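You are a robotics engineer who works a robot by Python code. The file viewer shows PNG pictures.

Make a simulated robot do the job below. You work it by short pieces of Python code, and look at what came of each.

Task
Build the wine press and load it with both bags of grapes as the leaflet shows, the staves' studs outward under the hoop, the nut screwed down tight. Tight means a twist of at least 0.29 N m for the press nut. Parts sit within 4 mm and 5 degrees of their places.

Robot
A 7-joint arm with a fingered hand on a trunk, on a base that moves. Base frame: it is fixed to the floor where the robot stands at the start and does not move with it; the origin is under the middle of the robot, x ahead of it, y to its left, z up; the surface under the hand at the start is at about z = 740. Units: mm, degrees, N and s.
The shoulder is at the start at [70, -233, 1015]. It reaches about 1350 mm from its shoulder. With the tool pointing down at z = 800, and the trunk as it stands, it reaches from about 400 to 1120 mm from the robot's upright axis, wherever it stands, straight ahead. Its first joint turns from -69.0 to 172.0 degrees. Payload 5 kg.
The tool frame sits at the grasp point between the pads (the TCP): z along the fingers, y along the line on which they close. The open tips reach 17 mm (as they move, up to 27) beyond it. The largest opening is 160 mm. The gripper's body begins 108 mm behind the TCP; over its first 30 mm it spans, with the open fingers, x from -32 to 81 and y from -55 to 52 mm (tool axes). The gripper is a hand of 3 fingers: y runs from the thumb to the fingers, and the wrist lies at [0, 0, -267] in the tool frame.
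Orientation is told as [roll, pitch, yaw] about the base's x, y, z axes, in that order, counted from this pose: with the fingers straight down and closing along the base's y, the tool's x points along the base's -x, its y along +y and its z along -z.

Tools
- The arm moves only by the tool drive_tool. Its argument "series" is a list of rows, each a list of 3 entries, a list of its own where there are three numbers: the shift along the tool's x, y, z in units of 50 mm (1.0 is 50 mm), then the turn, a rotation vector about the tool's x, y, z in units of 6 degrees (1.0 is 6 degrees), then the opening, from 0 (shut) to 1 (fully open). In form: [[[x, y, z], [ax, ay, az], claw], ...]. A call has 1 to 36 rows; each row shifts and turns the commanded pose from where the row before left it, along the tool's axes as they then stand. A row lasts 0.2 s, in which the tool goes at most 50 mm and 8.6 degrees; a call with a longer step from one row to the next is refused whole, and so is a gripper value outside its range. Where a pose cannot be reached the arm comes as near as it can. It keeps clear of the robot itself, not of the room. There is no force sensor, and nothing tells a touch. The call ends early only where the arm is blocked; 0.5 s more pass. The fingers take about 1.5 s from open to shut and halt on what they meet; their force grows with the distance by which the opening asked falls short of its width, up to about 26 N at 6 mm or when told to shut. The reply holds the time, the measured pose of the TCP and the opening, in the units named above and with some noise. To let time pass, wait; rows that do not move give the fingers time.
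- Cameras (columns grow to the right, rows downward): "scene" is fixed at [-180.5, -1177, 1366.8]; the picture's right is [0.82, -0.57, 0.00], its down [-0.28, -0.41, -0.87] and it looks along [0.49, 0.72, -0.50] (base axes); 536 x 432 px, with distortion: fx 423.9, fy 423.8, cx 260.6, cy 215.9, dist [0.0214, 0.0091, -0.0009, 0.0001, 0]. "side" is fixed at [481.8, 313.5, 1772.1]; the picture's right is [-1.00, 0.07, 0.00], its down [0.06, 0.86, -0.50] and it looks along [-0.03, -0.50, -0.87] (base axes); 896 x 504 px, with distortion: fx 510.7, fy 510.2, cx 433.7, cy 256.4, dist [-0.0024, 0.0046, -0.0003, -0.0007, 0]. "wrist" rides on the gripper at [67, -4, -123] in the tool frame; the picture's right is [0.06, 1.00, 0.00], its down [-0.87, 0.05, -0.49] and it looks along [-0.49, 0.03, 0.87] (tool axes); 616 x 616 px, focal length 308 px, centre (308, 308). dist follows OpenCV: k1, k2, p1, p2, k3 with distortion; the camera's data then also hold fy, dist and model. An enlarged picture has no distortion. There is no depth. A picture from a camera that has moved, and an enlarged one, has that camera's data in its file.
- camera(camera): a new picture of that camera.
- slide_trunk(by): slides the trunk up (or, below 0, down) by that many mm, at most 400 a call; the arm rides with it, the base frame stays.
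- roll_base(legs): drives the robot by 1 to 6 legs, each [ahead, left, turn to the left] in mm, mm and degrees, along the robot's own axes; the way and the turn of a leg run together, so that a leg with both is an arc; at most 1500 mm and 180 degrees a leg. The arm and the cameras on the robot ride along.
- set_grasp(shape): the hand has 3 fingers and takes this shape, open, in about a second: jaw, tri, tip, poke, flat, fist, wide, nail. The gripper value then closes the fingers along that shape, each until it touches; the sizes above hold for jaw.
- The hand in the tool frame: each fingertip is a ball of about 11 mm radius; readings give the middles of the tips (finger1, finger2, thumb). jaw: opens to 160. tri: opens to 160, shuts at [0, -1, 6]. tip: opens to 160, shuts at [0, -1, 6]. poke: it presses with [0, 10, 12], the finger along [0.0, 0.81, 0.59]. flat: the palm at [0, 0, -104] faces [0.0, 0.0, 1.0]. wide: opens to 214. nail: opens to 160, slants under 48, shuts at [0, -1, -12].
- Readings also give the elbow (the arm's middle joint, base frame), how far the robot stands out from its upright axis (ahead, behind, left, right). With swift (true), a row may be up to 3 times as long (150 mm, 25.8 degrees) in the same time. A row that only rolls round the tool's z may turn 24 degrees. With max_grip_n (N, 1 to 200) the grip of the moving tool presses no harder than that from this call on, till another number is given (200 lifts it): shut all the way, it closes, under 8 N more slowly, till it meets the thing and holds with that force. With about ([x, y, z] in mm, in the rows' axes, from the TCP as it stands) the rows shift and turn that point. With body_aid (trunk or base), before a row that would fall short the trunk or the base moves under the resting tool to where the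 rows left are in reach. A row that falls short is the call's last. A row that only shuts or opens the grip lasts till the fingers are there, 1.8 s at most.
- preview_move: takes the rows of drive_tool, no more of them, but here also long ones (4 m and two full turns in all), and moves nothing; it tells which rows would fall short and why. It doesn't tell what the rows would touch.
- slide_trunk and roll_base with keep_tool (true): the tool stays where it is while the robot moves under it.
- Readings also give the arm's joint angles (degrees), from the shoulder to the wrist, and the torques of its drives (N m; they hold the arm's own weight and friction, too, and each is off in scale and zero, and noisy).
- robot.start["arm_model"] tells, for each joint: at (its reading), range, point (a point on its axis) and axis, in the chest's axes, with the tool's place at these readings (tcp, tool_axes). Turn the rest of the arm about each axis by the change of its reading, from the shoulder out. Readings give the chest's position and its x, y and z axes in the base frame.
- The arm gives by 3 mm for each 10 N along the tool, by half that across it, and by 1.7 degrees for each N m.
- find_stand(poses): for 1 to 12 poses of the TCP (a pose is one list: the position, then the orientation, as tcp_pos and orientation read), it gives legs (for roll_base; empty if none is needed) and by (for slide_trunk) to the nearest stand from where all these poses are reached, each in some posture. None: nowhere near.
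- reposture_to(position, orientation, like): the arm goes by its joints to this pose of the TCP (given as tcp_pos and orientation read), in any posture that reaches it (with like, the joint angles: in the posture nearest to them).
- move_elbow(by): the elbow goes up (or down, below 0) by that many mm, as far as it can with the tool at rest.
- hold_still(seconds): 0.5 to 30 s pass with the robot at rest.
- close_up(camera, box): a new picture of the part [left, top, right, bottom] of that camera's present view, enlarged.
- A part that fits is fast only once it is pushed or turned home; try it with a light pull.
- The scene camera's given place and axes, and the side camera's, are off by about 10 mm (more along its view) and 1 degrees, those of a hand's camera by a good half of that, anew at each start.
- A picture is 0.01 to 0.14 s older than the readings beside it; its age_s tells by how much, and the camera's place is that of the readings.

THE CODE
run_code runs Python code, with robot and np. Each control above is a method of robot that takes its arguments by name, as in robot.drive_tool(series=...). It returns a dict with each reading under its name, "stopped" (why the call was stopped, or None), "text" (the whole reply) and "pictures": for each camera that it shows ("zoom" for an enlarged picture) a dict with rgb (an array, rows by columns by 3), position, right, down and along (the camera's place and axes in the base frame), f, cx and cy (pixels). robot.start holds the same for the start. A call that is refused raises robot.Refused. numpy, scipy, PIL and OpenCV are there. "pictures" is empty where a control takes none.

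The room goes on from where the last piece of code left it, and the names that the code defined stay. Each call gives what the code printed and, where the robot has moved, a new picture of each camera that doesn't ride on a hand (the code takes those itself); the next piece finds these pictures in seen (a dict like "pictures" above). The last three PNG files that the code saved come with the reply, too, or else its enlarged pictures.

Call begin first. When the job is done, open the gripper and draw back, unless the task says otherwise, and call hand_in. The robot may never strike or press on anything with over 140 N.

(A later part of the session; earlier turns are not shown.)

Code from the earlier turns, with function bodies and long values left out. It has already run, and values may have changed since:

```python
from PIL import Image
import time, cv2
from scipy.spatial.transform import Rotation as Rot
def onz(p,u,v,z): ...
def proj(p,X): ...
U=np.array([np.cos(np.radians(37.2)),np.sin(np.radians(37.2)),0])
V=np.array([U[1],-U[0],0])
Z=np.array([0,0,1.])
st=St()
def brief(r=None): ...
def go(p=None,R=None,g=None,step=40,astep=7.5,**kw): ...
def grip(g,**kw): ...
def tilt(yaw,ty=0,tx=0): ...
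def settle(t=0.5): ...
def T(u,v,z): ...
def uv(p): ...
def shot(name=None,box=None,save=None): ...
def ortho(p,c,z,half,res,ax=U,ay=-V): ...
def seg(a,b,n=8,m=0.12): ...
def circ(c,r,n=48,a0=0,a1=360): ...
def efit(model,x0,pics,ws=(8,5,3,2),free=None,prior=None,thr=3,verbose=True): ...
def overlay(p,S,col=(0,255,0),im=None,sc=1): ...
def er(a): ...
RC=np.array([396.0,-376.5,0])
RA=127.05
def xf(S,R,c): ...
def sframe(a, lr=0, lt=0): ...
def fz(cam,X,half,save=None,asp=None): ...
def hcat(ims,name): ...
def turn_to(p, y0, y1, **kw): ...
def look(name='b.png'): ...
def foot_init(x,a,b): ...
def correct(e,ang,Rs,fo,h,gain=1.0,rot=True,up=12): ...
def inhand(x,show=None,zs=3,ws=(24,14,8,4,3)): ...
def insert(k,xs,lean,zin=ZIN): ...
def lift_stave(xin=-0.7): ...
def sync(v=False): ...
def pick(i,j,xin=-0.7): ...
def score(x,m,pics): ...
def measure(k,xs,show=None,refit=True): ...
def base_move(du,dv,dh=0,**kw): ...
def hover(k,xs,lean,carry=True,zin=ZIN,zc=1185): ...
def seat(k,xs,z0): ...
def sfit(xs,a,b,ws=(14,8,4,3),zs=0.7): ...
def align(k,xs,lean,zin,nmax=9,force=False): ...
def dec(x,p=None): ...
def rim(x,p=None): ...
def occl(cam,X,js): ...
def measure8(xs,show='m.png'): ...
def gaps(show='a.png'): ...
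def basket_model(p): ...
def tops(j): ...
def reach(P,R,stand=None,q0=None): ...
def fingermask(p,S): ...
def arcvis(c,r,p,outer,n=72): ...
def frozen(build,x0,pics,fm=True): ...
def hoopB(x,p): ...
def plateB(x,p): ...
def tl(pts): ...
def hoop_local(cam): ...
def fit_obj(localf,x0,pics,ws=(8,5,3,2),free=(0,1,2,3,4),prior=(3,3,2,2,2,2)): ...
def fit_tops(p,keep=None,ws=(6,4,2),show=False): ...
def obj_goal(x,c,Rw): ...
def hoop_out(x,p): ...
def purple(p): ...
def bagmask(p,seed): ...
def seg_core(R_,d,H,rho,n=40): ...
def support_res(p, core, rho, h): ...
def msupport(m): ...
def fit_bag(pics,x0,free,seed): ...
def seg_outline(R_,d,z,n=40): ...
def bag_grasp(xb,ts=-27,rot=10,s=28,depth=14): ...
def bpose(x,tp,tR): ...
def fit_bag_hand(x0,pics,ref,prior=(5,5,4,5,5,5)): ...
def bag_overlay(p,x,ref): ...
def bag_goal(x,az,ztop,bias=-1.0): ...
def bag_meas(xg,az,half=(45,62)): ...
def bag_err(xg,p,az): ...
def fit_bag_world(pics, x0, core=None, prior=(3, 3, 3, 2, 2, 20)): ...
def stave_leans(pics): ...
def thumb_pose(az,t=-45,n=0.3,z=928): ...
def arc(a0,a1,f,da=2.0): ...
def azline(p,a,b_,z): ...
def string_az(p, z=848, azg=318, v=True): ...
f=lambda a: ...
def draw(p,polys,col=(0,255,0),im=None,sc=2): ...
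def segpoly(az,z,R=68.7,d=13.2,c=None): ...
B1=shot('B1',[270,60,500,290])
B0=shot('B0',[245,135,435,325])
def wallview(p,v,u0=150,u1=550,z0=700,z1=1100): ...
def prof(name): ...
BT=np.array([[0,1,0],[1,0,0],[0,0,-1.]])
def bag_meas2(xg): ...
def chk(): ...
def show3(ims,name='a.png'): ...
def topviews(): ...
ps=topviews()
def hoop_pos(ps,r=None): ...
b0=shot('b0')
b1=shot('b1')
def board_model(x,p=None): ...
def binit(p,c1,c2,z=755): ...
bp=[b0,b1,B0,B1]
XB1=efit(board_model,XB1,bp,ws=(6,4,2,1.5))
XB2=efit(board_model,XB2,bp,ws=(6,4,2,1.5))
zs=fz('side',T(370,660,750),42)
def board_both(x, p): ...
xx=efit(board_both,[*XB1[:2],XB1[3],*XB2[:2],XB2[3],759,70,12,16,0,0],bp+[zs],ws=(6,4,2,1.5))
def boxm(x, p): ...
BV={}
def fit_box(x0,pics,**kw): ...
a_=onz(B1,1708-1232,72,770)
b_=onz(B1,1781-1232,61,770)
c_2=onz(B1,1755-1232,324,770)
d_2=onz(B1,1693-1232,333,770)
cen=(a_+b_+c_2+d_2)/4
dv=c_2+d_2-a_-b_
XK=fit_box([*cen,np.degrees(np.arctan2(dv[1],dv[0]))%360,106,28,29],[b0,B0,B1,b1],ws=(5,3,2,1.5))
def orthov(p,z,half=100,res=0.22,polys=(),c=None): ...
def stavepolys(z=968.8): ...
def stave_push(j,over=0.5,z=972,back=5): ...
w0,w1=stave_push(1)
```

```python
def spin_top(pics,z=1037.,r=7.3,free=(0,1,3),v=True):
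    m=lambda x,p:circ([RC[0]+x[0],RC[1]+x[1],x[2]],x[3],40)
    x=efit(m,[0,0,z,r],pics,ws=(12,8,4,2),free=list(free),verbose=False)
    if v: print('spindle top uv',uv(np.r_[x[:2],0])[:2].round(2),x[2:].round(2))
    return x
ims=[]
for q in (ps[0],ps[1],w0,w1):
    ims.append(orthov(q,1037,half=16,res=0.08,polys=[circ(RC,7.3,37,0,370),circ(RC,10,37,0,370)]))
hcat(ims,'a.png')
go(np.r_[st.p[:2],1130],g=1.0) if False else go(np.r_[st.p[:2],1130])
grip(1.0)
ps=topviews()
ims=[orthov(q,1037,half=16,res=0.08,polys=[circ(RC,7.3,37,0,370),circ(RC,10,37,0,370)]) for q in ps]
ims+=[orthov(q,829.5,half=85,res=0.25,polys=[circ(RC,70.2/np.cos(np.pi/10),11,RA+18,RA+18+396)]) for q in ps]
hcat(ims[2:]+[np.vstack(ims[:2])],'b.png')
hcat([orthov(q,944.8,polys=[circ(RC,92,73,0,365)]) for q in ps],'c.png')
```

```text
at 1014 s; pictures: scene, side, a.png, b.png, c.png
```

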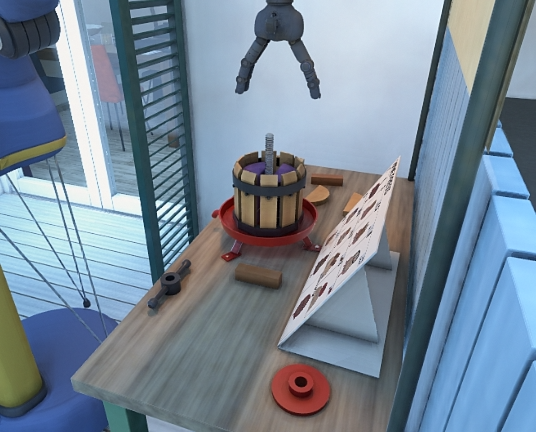

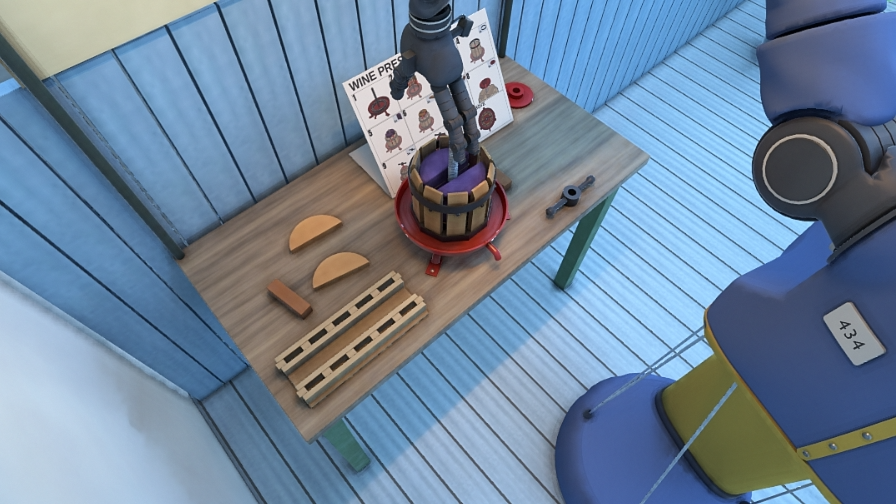

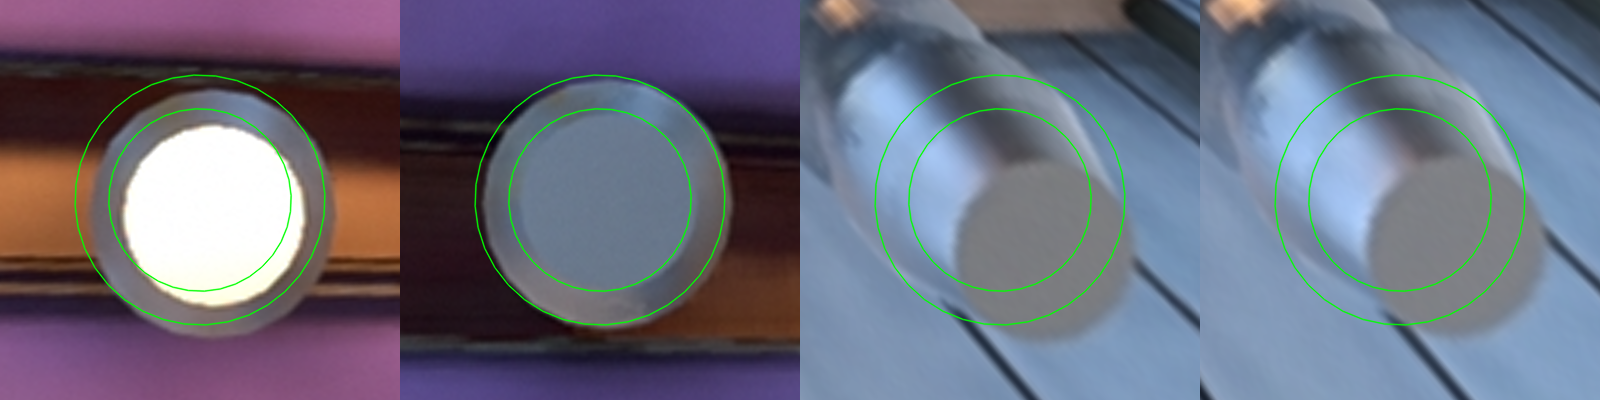

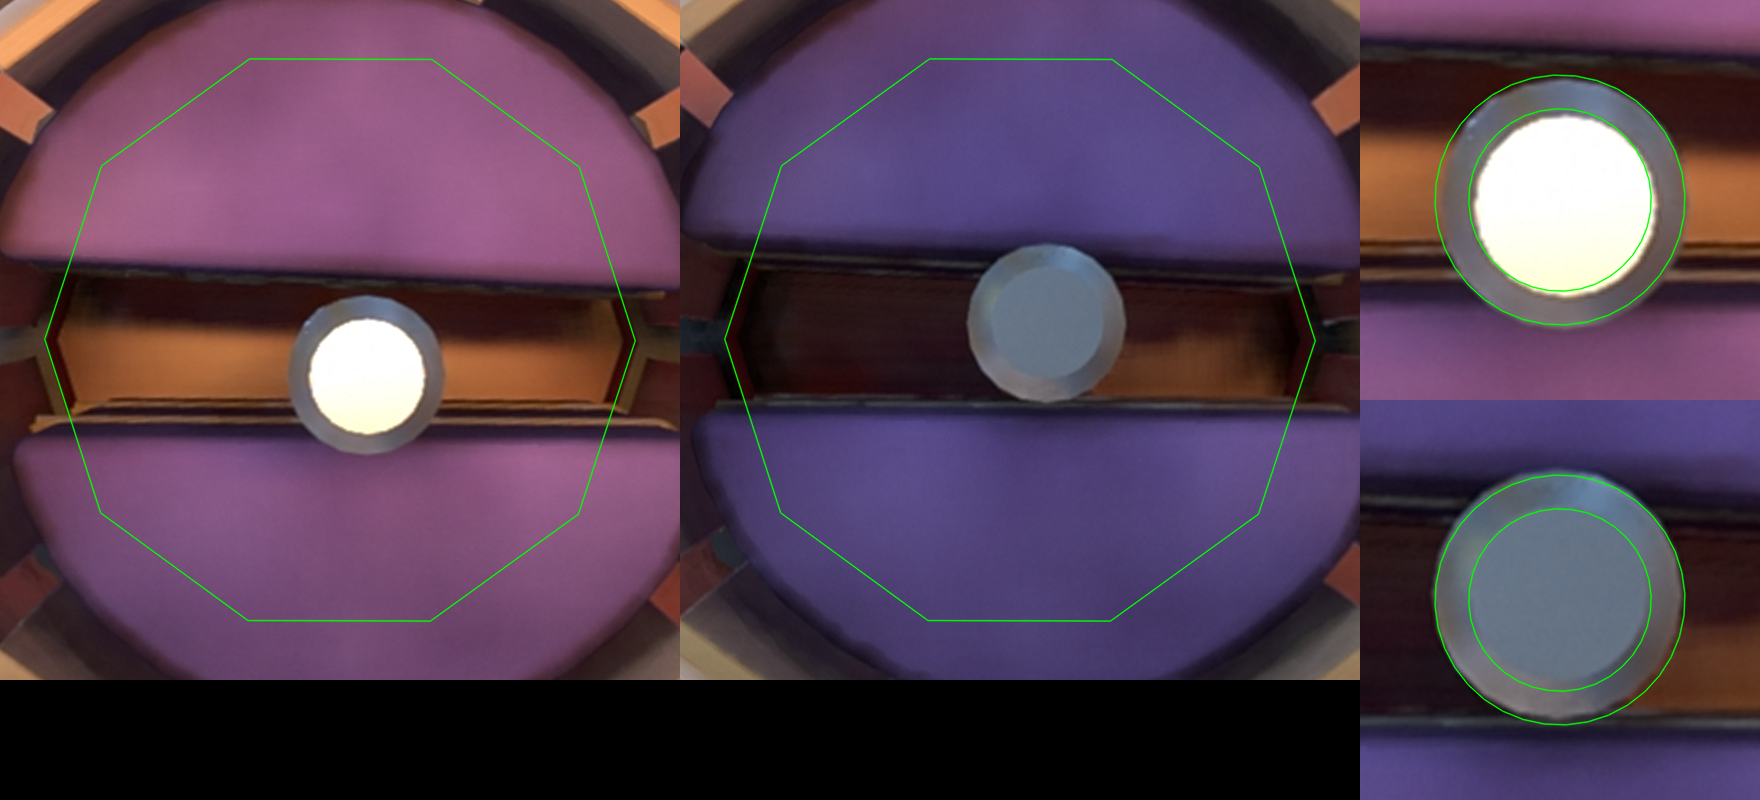

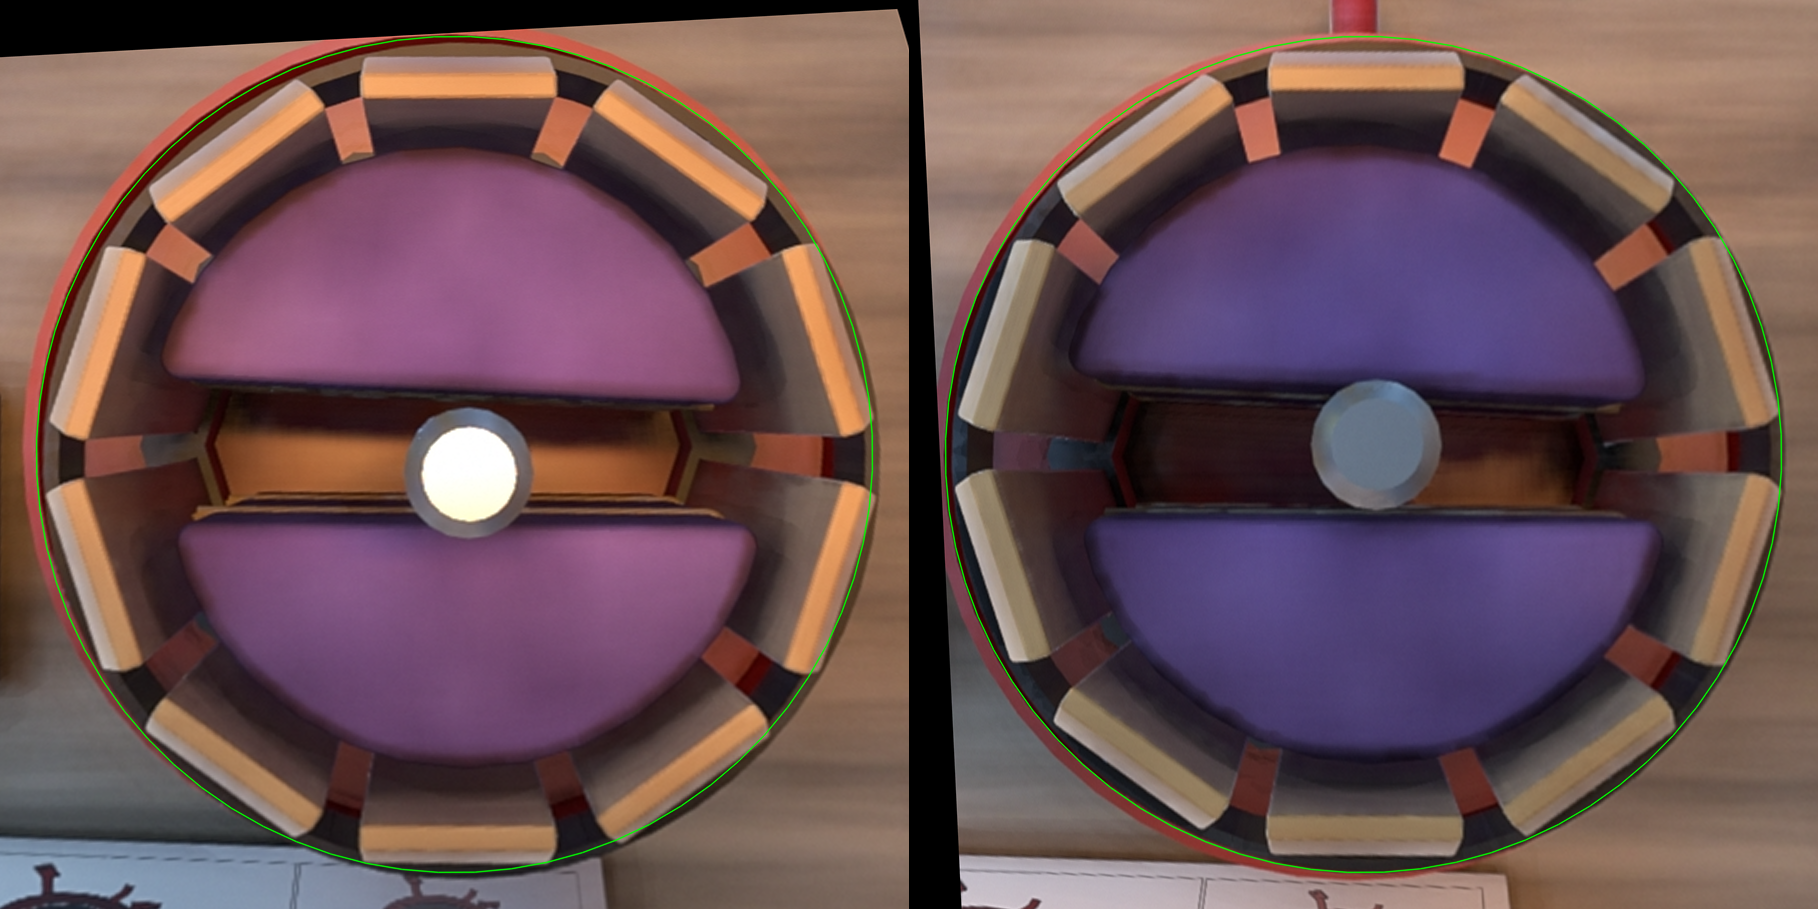

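```python
BRD=[69.8,12.0,18.0]
XB1=np.r_[xx[0:2],759.8,xx[2],69.8,12];XB2=np.r_[xx[3:5],759.8,xx[5],69.8,12]
def board_pick_pose(XB):
    yaw=XB[3]-180;R=tilt(yaw);return np.r_[XB[:2],762.5]+er(XB[3])*27+R[:,1]*2,R,yaw
def board_approach(XB):
    P,R,yaw=board_pick_pose(XB)
    turn_to(np.r_[P[:2],1100],st.yaw,yaw);st.yaw=yaw;go(P+Z*70,R,g=0.93);settle();sync()
    w=shot(None,[120,60,500,440]);XB=efit(board_model,XB,[w],ws=(10,6,3,1.5),free=[0,1,3])
    P,R,yaw=board_pick_pose(XB);go(P+Z*25,R,step=25);settle();e=shot()['tp']-P-Z*25
    go(P-e*[0.6,0.6,0],R,step=8);settle();w=shot(None,[100,100,520,520]);print('at',w['tp']-P,st.last['joint torques']);return XB,w
XB1,w=board_approach(XB1);brief()
hcat([overlay(w,board_model(XB1)),fz('side',st.p,30)['rgb']],'a.png')
```

```text
fit [ 708.11 -349.    759.8   301.88   69.8    12.  ] n 65 med 0.5
at [0.55 0.9  0.12] [39.43, 20.78, 6.72, -10.07, 0.18, -0.16, 0.48]
t 1022.7 pos [ 720.4 -373.   762.7] ori [  0.2  -0.3 122.1] open 148.5 q [-57.4 127.6   2.8  82.7 -31.3  25.4 -73.1] stopped None
at 1023 s; pictures: scene, side, a.png
```

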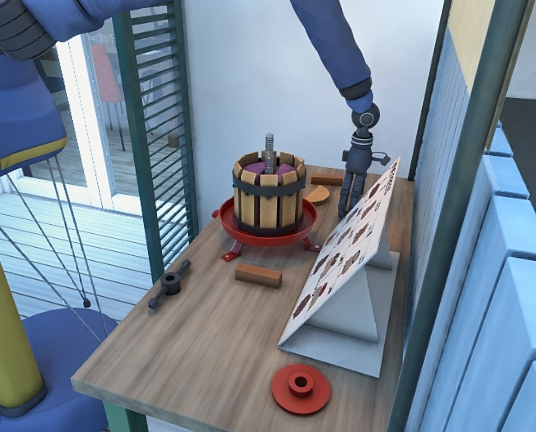

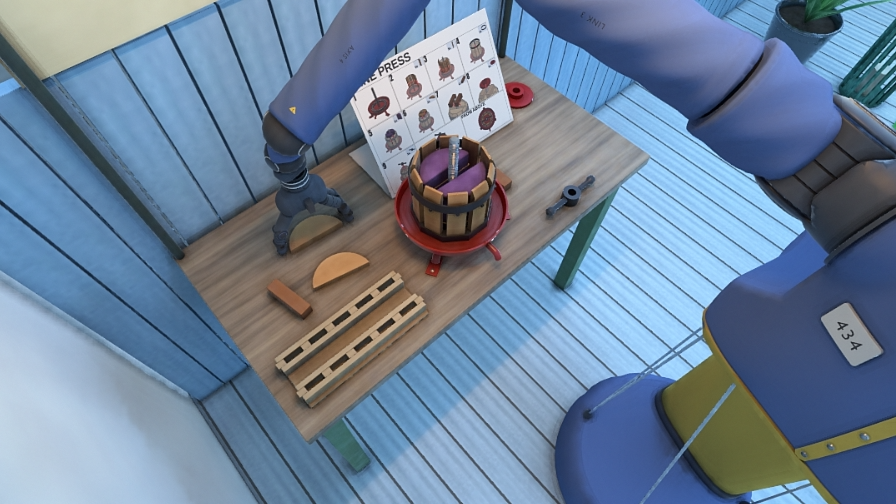

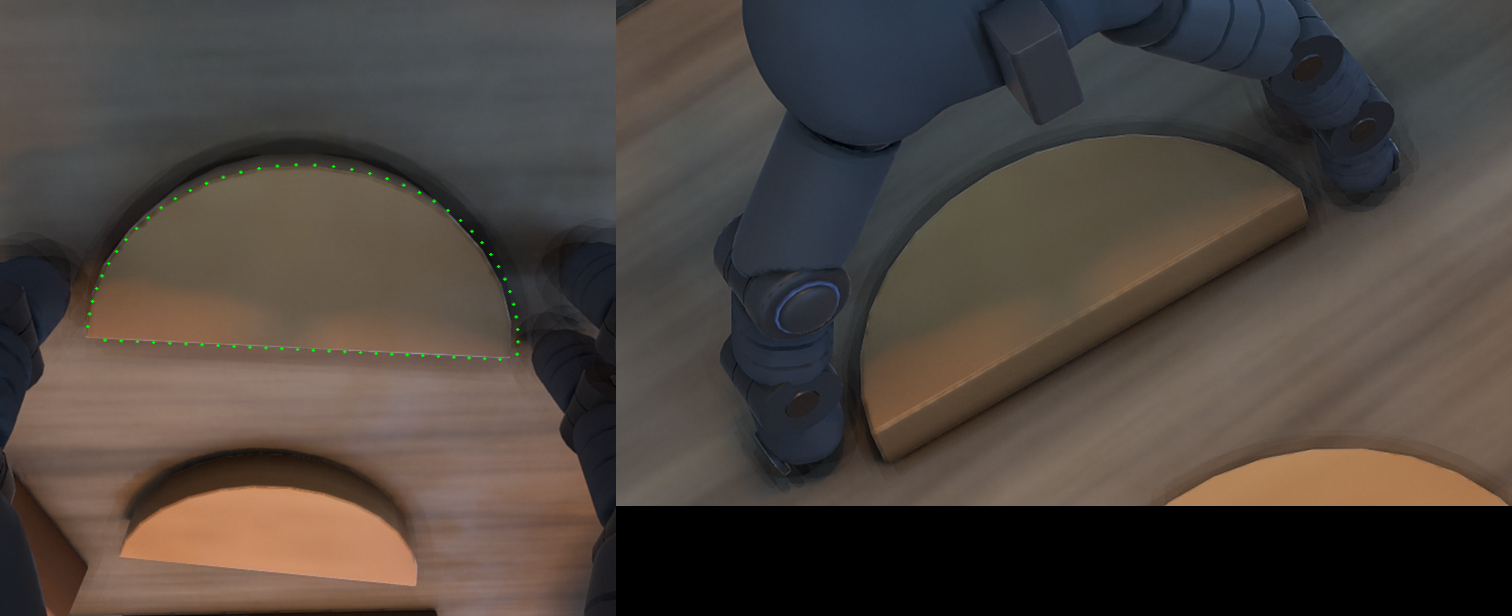

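```python
grip(0.0,max_grip_n=12);settle();print(st.last['fingertips'],st.last['opening'])
w0=shot(None,[100,100,520,520])
go(st.p+Z*16,step=5);settle();w1=shot(None,[100,100,520,520])
def brd_outline(z=0):
    a=np.degrees(np.arcsin(20/BRD[0]))
    return np.vstack([circ([0,0,z],BRD[0],40,a+2,180-a+2),seg([-66,BRD[1],z],[66,BRD[1],z],26,0.04)])
def fit_held(outline,x0,p,prior=(5,5,1.5,1.5,1.5,5),ws=(10,6,3,1.5),pics=None):
    m=lambda x,q:xf(outline,*bpose(x,p['tp'],p['tR']))
    x=efit(m,x0,pics or [p],ws=ws,prior=np.array(prior)/0.5);return x,m(x,p)
xg,S_=fit_held(brd_outline(),[-27,-2,3,0,0,0],w1)
zs=fz('side',st.p,30)
hcat([overlay(w1,S_),overlay(zs,S_)],'a.png')
```

```text
[[15.3, 63.7, 6.5], [-15.0, 77.1, 5.5], [-0.2, -81.9, 4.5]] 125.0
fit [-27.85  -3.97  -3.13  -5.32 -19.77   0.66] n 67 med 0.28
at 1026 s; pictures: scene, side, a.png
```

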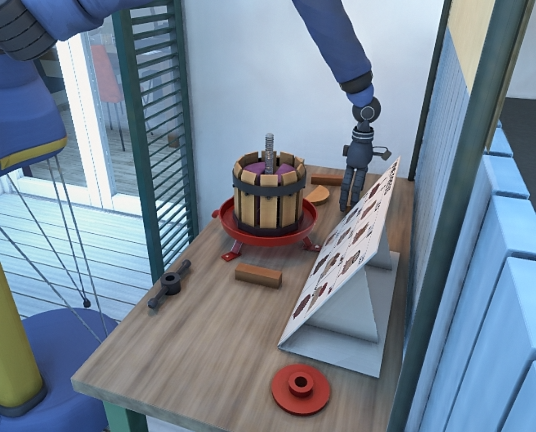

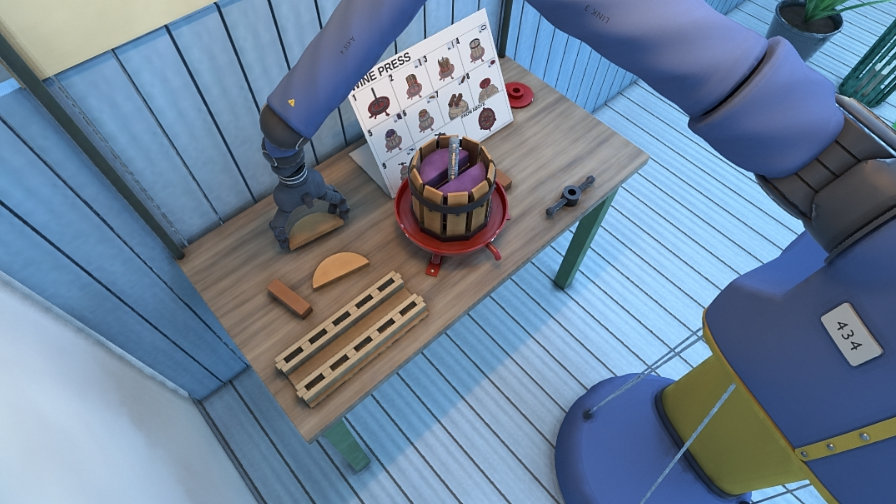

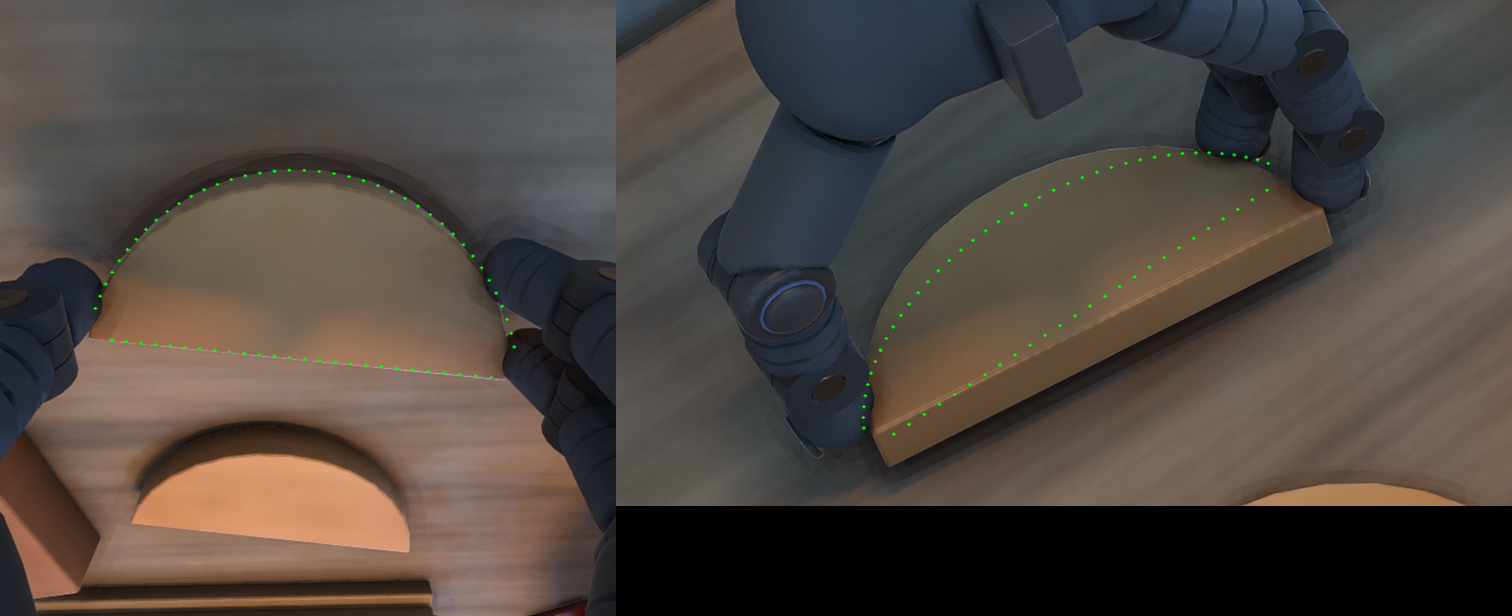

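```python
def brd_model(x,q,ref,dims=None,side=None):
    R_,d,h=dims if dims is not None else BRD;R,c=bpose(x,ref['tp'],ref['tR'])
    S=[circ([0,0,0],R_,36,26,160),seg([-62,d,0],[62,d,0],26,0.02)]
    if q is ref: S.append(circ([0,0,-h],R_,14,62,122))
    else: S.append(seg([-62,d,-h],[62,d,-h],26,0.02))
    S=xf(np.vstack(S),R,c)
    if q is not ref and side is not None: S[:,:3]+=side
    return S
Rr=w['tR'].T@sframe(XB1[3]);xpre=np.r_[w['tR'].T@(XB1[:3]-w['tp']),np.degrees(Rot.from_matrix(Rr@BT.T).as_rotvec())];print(xpre)
y=efit(lambda x,q:brd_model(x[:6],q,w,x[6:9]),np.r_[xpre,BRD],[w],ws=(4,2,1.5),prior=[4,4,2,.5,.5,4,2,2,1])
y1=efit(lambda x,q:brd_model(x[:6],q,w1,y[6:9],np.r_[x[6:8],0]),np.r_[y[:6]+[-3.5,-1,0,0,0,3.5],0,0],[w1,zs],ws=(6,4,2,1.5),prior=[6,6,2,2,2,6,2,2])
hcat([overlay(w,brd_model(y[:6],w,w,y[6:9]),sc=1.5),overlay(w1,brd_model(y1[:6],w1,w1,y[6:9]),sc=1.5)],'a.png')
Image.fromarray(overlay(zs,brd_model(y1[:6],zs,w1,y[6:9],np.r_[y1[6:8],0]))).save('b.png')
```

```text
[-26.51  -1.19   2.95   0.22   0.27   0.27]
fit [-26.56  -2.64   3.18   0.25   0.33   0.32  69.47  12.26  15.64] n 83 med 0.28
fit [-31.24  -2.55   3.87   0.42  -1.07   3.82   0.16  -0.22] n 116 med 0.21
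at 1026 s; pictures: a.png, b.png
```

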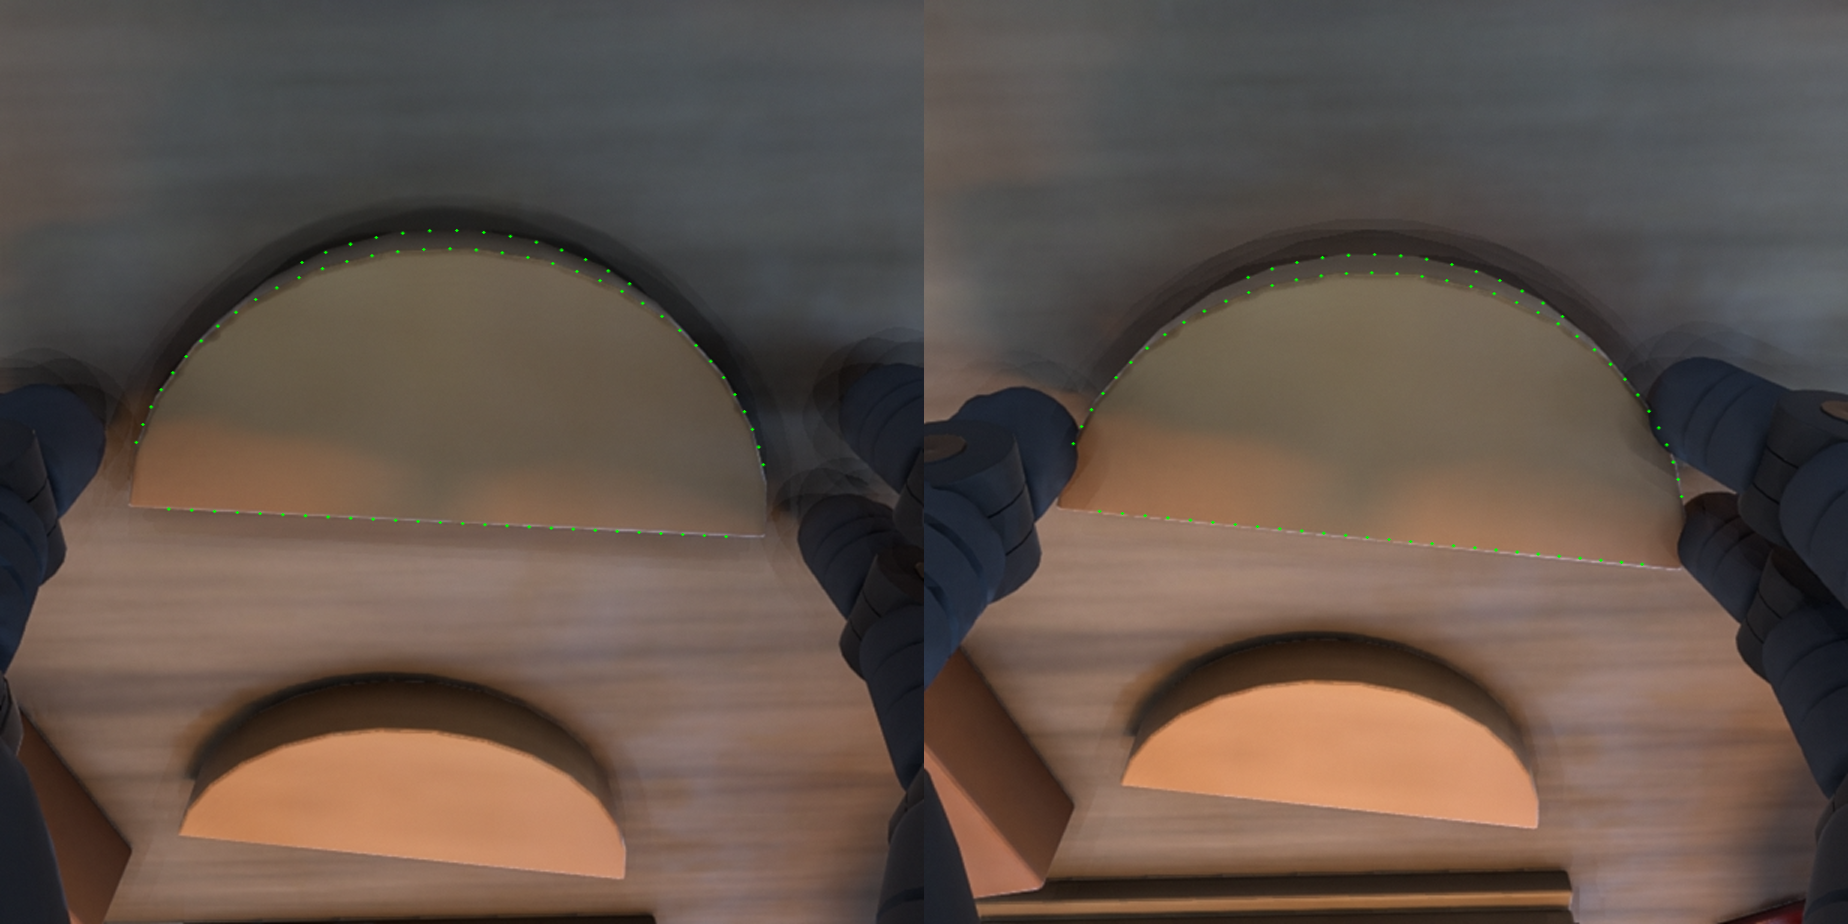

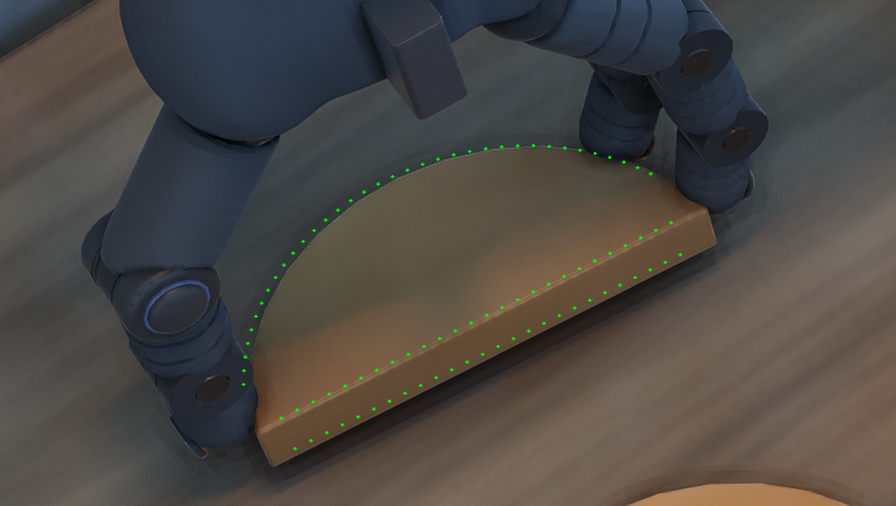

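```python
BRD=[69.5,12.2,17.0];xg=y1[:6].copy()
def brd_meas(xg):
    w=shot(None,[100,100,520,520]);x=efit(lambda x,q:brd_model(x,q,w),xg,[w],ws=(4,2,1.5),prior=[4,4,1,1,1,4]);return x,w
def held_err(x,p,az,c0=None):
    R,c=bpose(x,p['tp'],p['tR']);Rw=sframe(az);return (Rw.T@(c-(RC if c0 is None else c0))).round(2),np.degrees(Rot.from_matrix(Rw.T@R).as_rotvec()).round(2)
go(st.p+Z*60,step=20);go(T(330,700,1090),step=30)
Pg,Rg=bag_goal(xg,307.05,1080,bias=0);go(Pg,Rg,step=30);st.yaw=127+3;settle();sync()
xg,w=brd_meas(xg)
Pg,Rg=bag_goal(xg,307.05,1070,bias=0);go(Pg,Rg)
Pg,Rg=bag_goal(xg,307.05,1000,bias=0);go(Pg,Rg,step=12);settle();xg,w=brd_meas(xg);print(held_err(xg,w,307.05));brief()
c1=fz('side',RC+Z*975,30);c2=fz('scene',RC+Z*975,36)
def brd_full(x,ref):
    R,c=bpose(x,ref['tp'],ref['tR']);return xf(seg_outline(BRD[0],BRD[1],0),R,c)
show3([overlay(q,brd_full(xg,w)) for q in (w,c1,c2)])
```

```text
fit [-31.66  -2.57   2.87  -0.18  -2.41   3.43] n 81 med 0.47
fit [-31.68  -2.5    3.07   0.69  -2.05   3.68] n 77 med 0.36
(array([  1.33,   0.44, 999.96]), array([0.56, 0.88, 0.19]))
t 1035.7 pos [ 413.  -403.9 1006.4] ori [ -0.1   2.6 130.9] open 116.4 q [ 12.  129.5 -39.1 126.5 -49.3  15.2 -85.6] stopped None
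at 1036 s; pictures: scene, side, a.png, b.png
```

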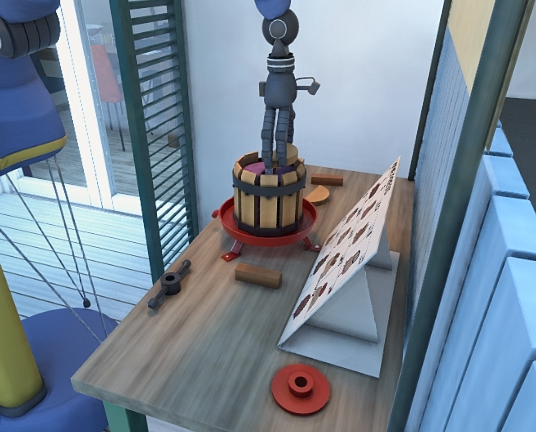

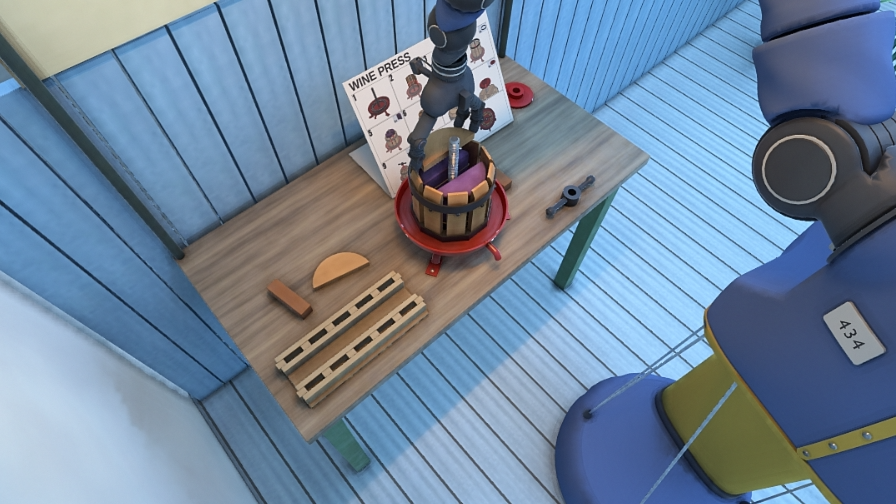

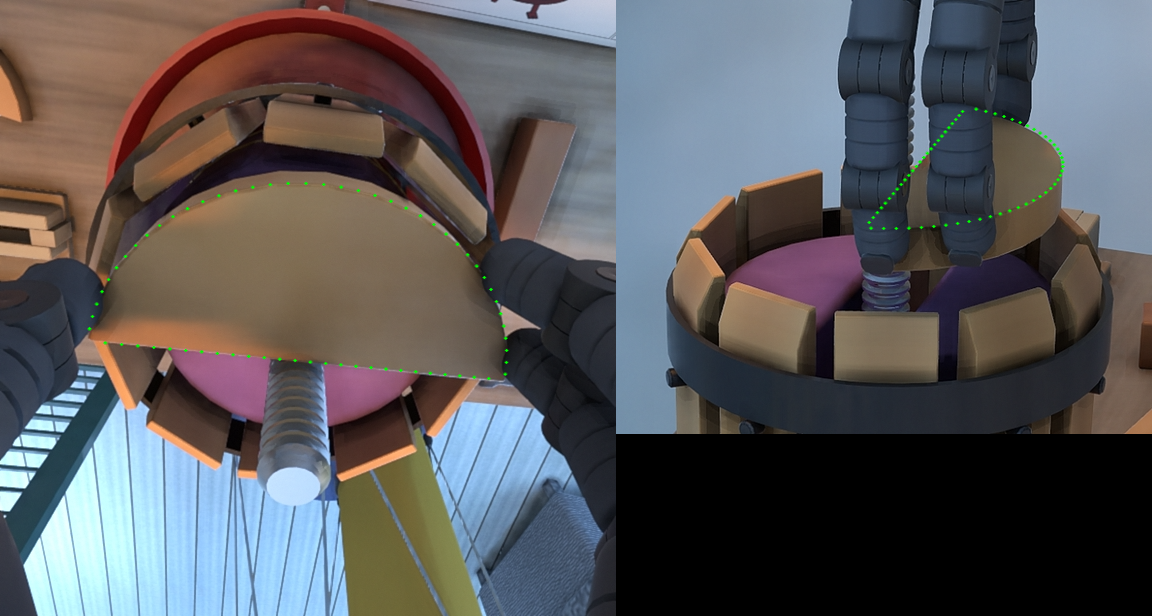

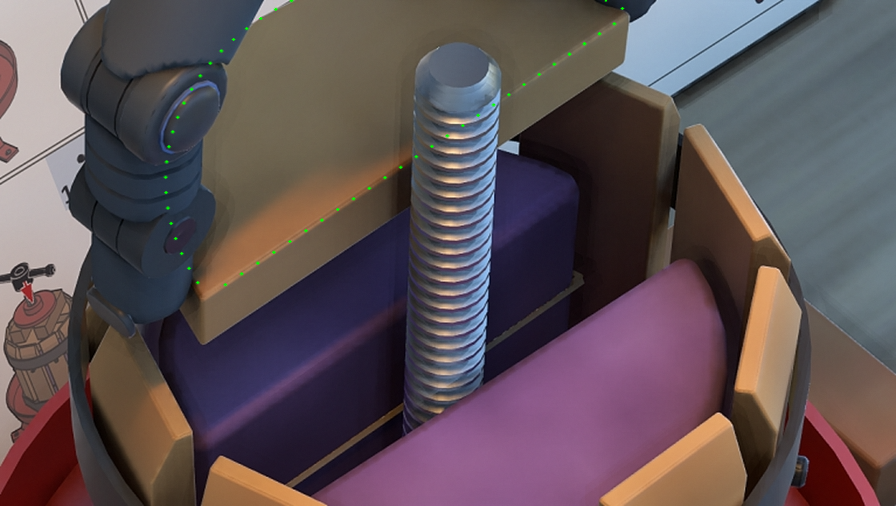

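```python
tt=sframe(307.05)[:,0]
go(st.p-tt*1.0-Z*10,step=5);go(np.r_[st.p[:2],988],step=4);settle();xg,w=brd_meas(xg);print(held_err(xg,w,307.05),w['tp'],st.last['joint torques'],st.last['fingertips'])
grip(0.0,max_grip_n=8);settle();print(st.last['fingertips'])
grip(1.0);settle(1.0);w2=shot(None,[100,100,520,520])
go(st.p+Z*50,step=20);go(np.r_[st.p[:2],1130]);go(T(88,478,1130),tilt(127));st.yaw=127;settle();wt=shot(None,[158,0,458,300])
hcat([w['rgb'],w2['rgb']],'a.png')
Image.fromarray(orthov(wt,961.5,polys=[segpoly(307.05,0,69.5,12.2)])).save('b.png')
```

```text
fit [-31.54  -2.66   2.4    0.77  -1.58   4.31] n 74 med 0.26
(array([ -0.48,   0.5 , 984.31]), array([ 1.01,  0.97, -0.47])) [ 415.22 -402.09  988.15] [10.91, 36.82, 10.25, -7.61, 0.24, -0.14, 0.58] [[15.3, 60.2, 7.8], [-14.9, 72.9, 5.8], [0.2, -75.7, 4.5]]
[[14.8, 60.4, 5.9], [-15.4, 73.3, 6.3], [0.2, -75.7, 4.5]]
at 1045 s; pictures: scene, side, a.png, b.png
```

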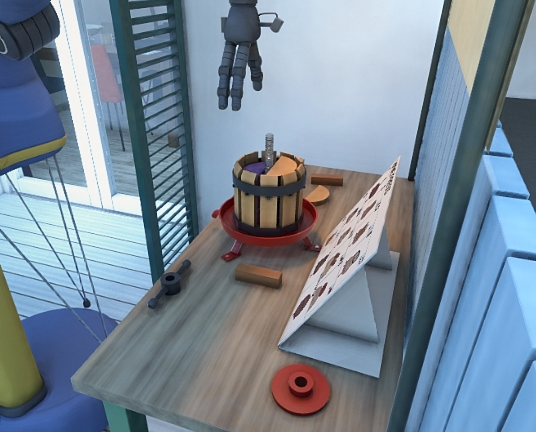

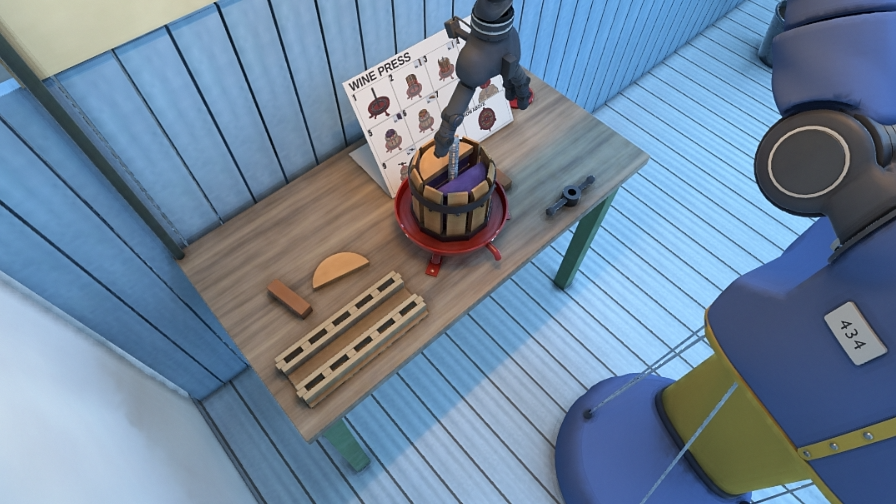

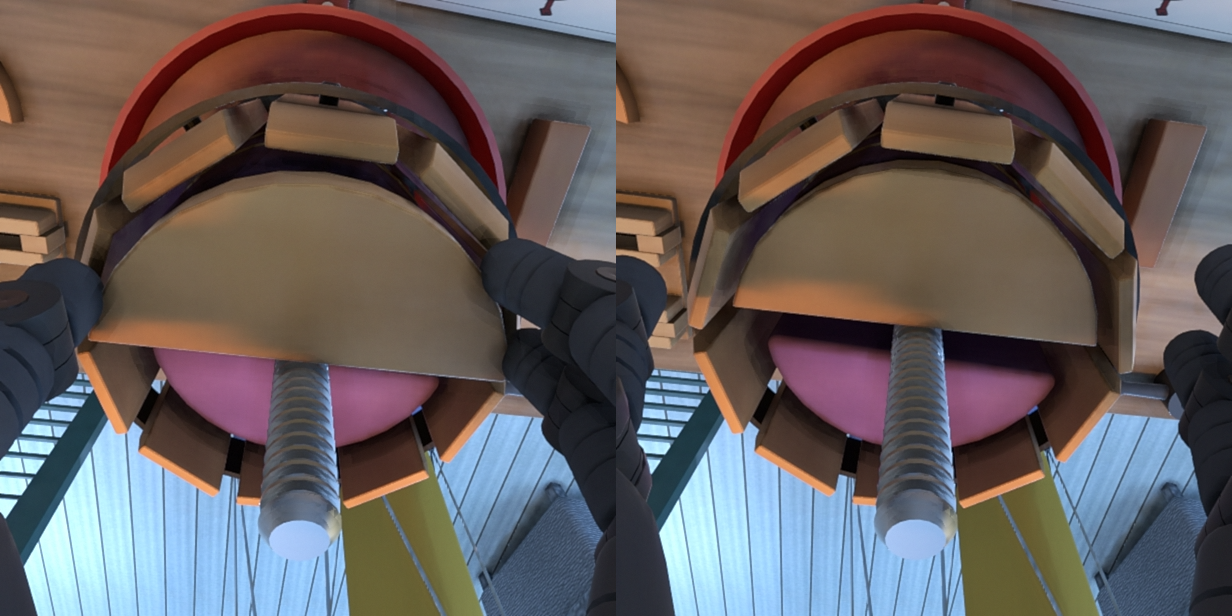

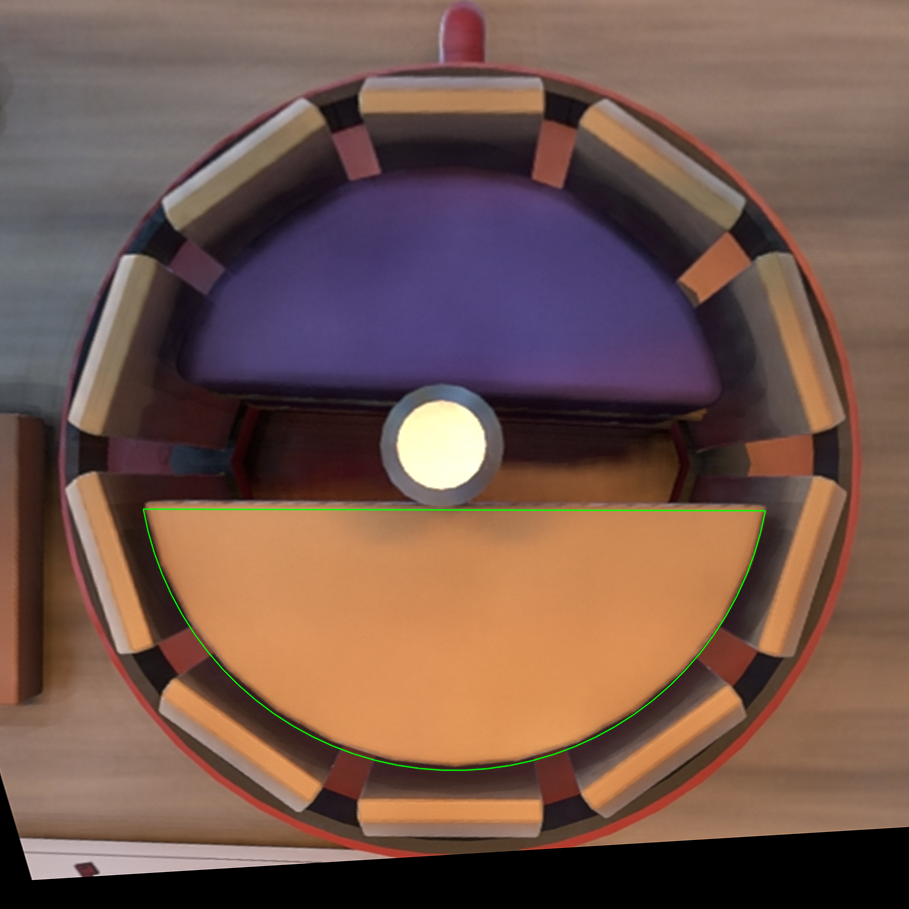

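```python
go(T(250,520,1130))
XB2,w=board_approach(XB2);brief()
hcat([overlay(w,board_model(XB2)),fz('side',st.p,30)['rgb']],'a.png')
```

```text
fit [ 648.98 -237.71  759.8   295.33   69.8    12.  ] n 64 med 0.44
at [1.41 0.34 1.02] [38.35, 20.11, 9.27, -6.61, 0.19, -0.09, 0.59]
t 1053.9 pos [ 658.9 -263.3  764.8] ori [  0.    0.1 115.4] open 148.0 q [-54.9 126.6   9.1  97.  -37.1  14.  -59.6] stopped None
at 1054 s; pictures: scene, side, a.png
```

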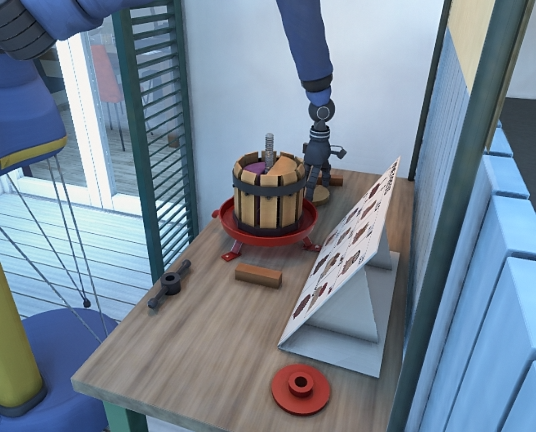

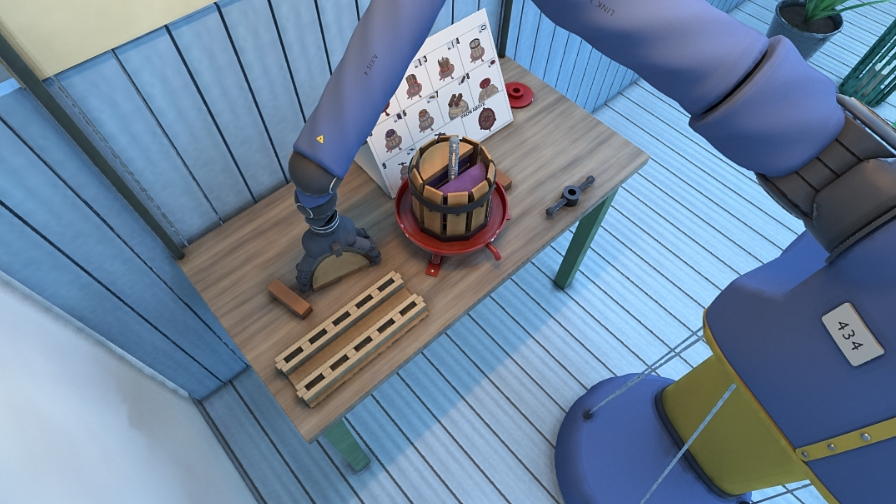

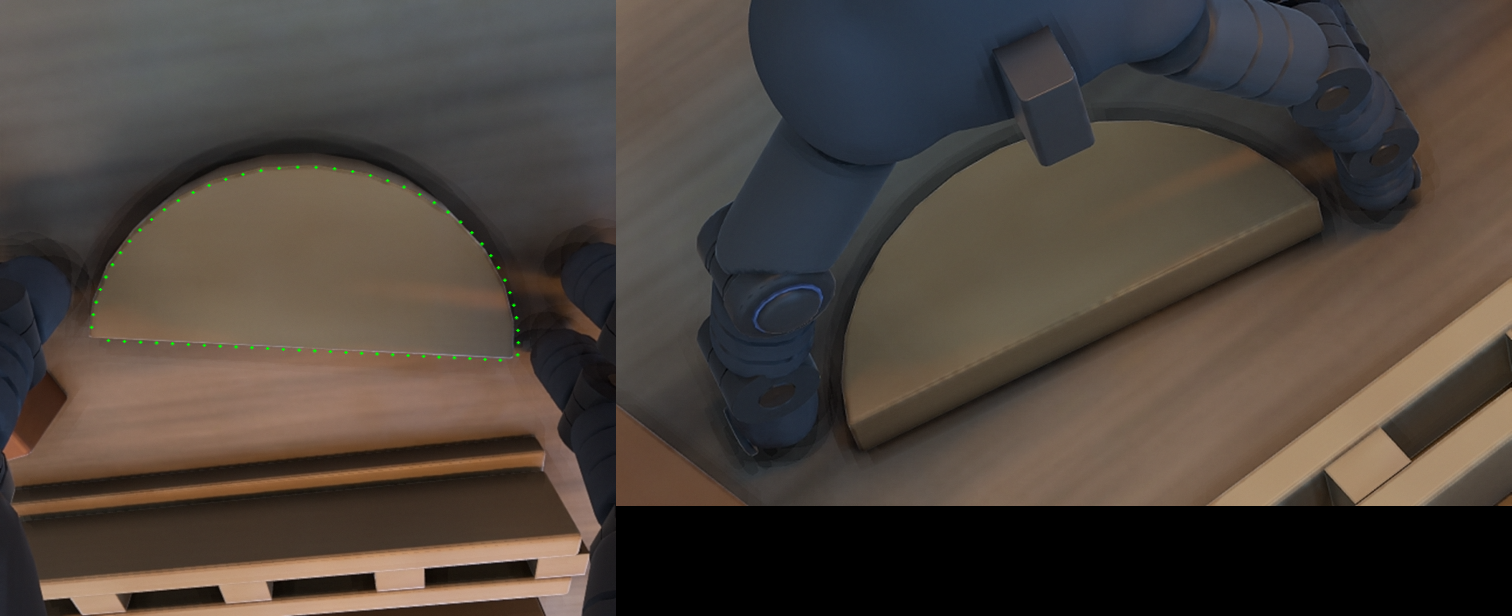

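```python
go(st.p-Z*1.6);settle();w=shot(None,[100,100,520,520]);print(w['tp'])
grip(0.0,max_grip_n=12);settle();print(st.last['fingertips'],st.last['opening'])
go(st.p+Z*12,step=4);settle(1.5);print(st.last['fingertips'],st.last['opening']);w1=shot(None,[100,100,520,520])
zs=fz('side',st.p,30)
y1=efit(lambda x,q:brd_model(x[:6],q,w1,None,np.r_[x[6:8],0]),np.r_[-30,-1.5,3.5,0,0,2,0,0],[w1,zs],ws=(8,6,4,2,1.5),prior=[6,6,2,2,2,6,2,2])
hcat([overlay(w1,brd_model(y1[:6],w1,w1)),overlay(zs,brd_model(y1[:6],zs,w1,None,np.r_[y1[6:8],0]))],'a.png')
```

```text
[ 658.08 -263.18  761.74]
[[15.4, 62.7, 5.9], [-15.2, 77.6, 7.0], [0.1, -80.3, 5.2]] 125.5
[[15.4, 8.3, 3.0], [-15.4, 22.1, 4.4], [0.5, -18.9, 1.5]] 23.8
fit [-29.94  -3.66   3.94  -1.67   4.     3.16   0.52   1.38] n 31 med 0.36
at 1060 s; pictures: scene, side, a.png
```

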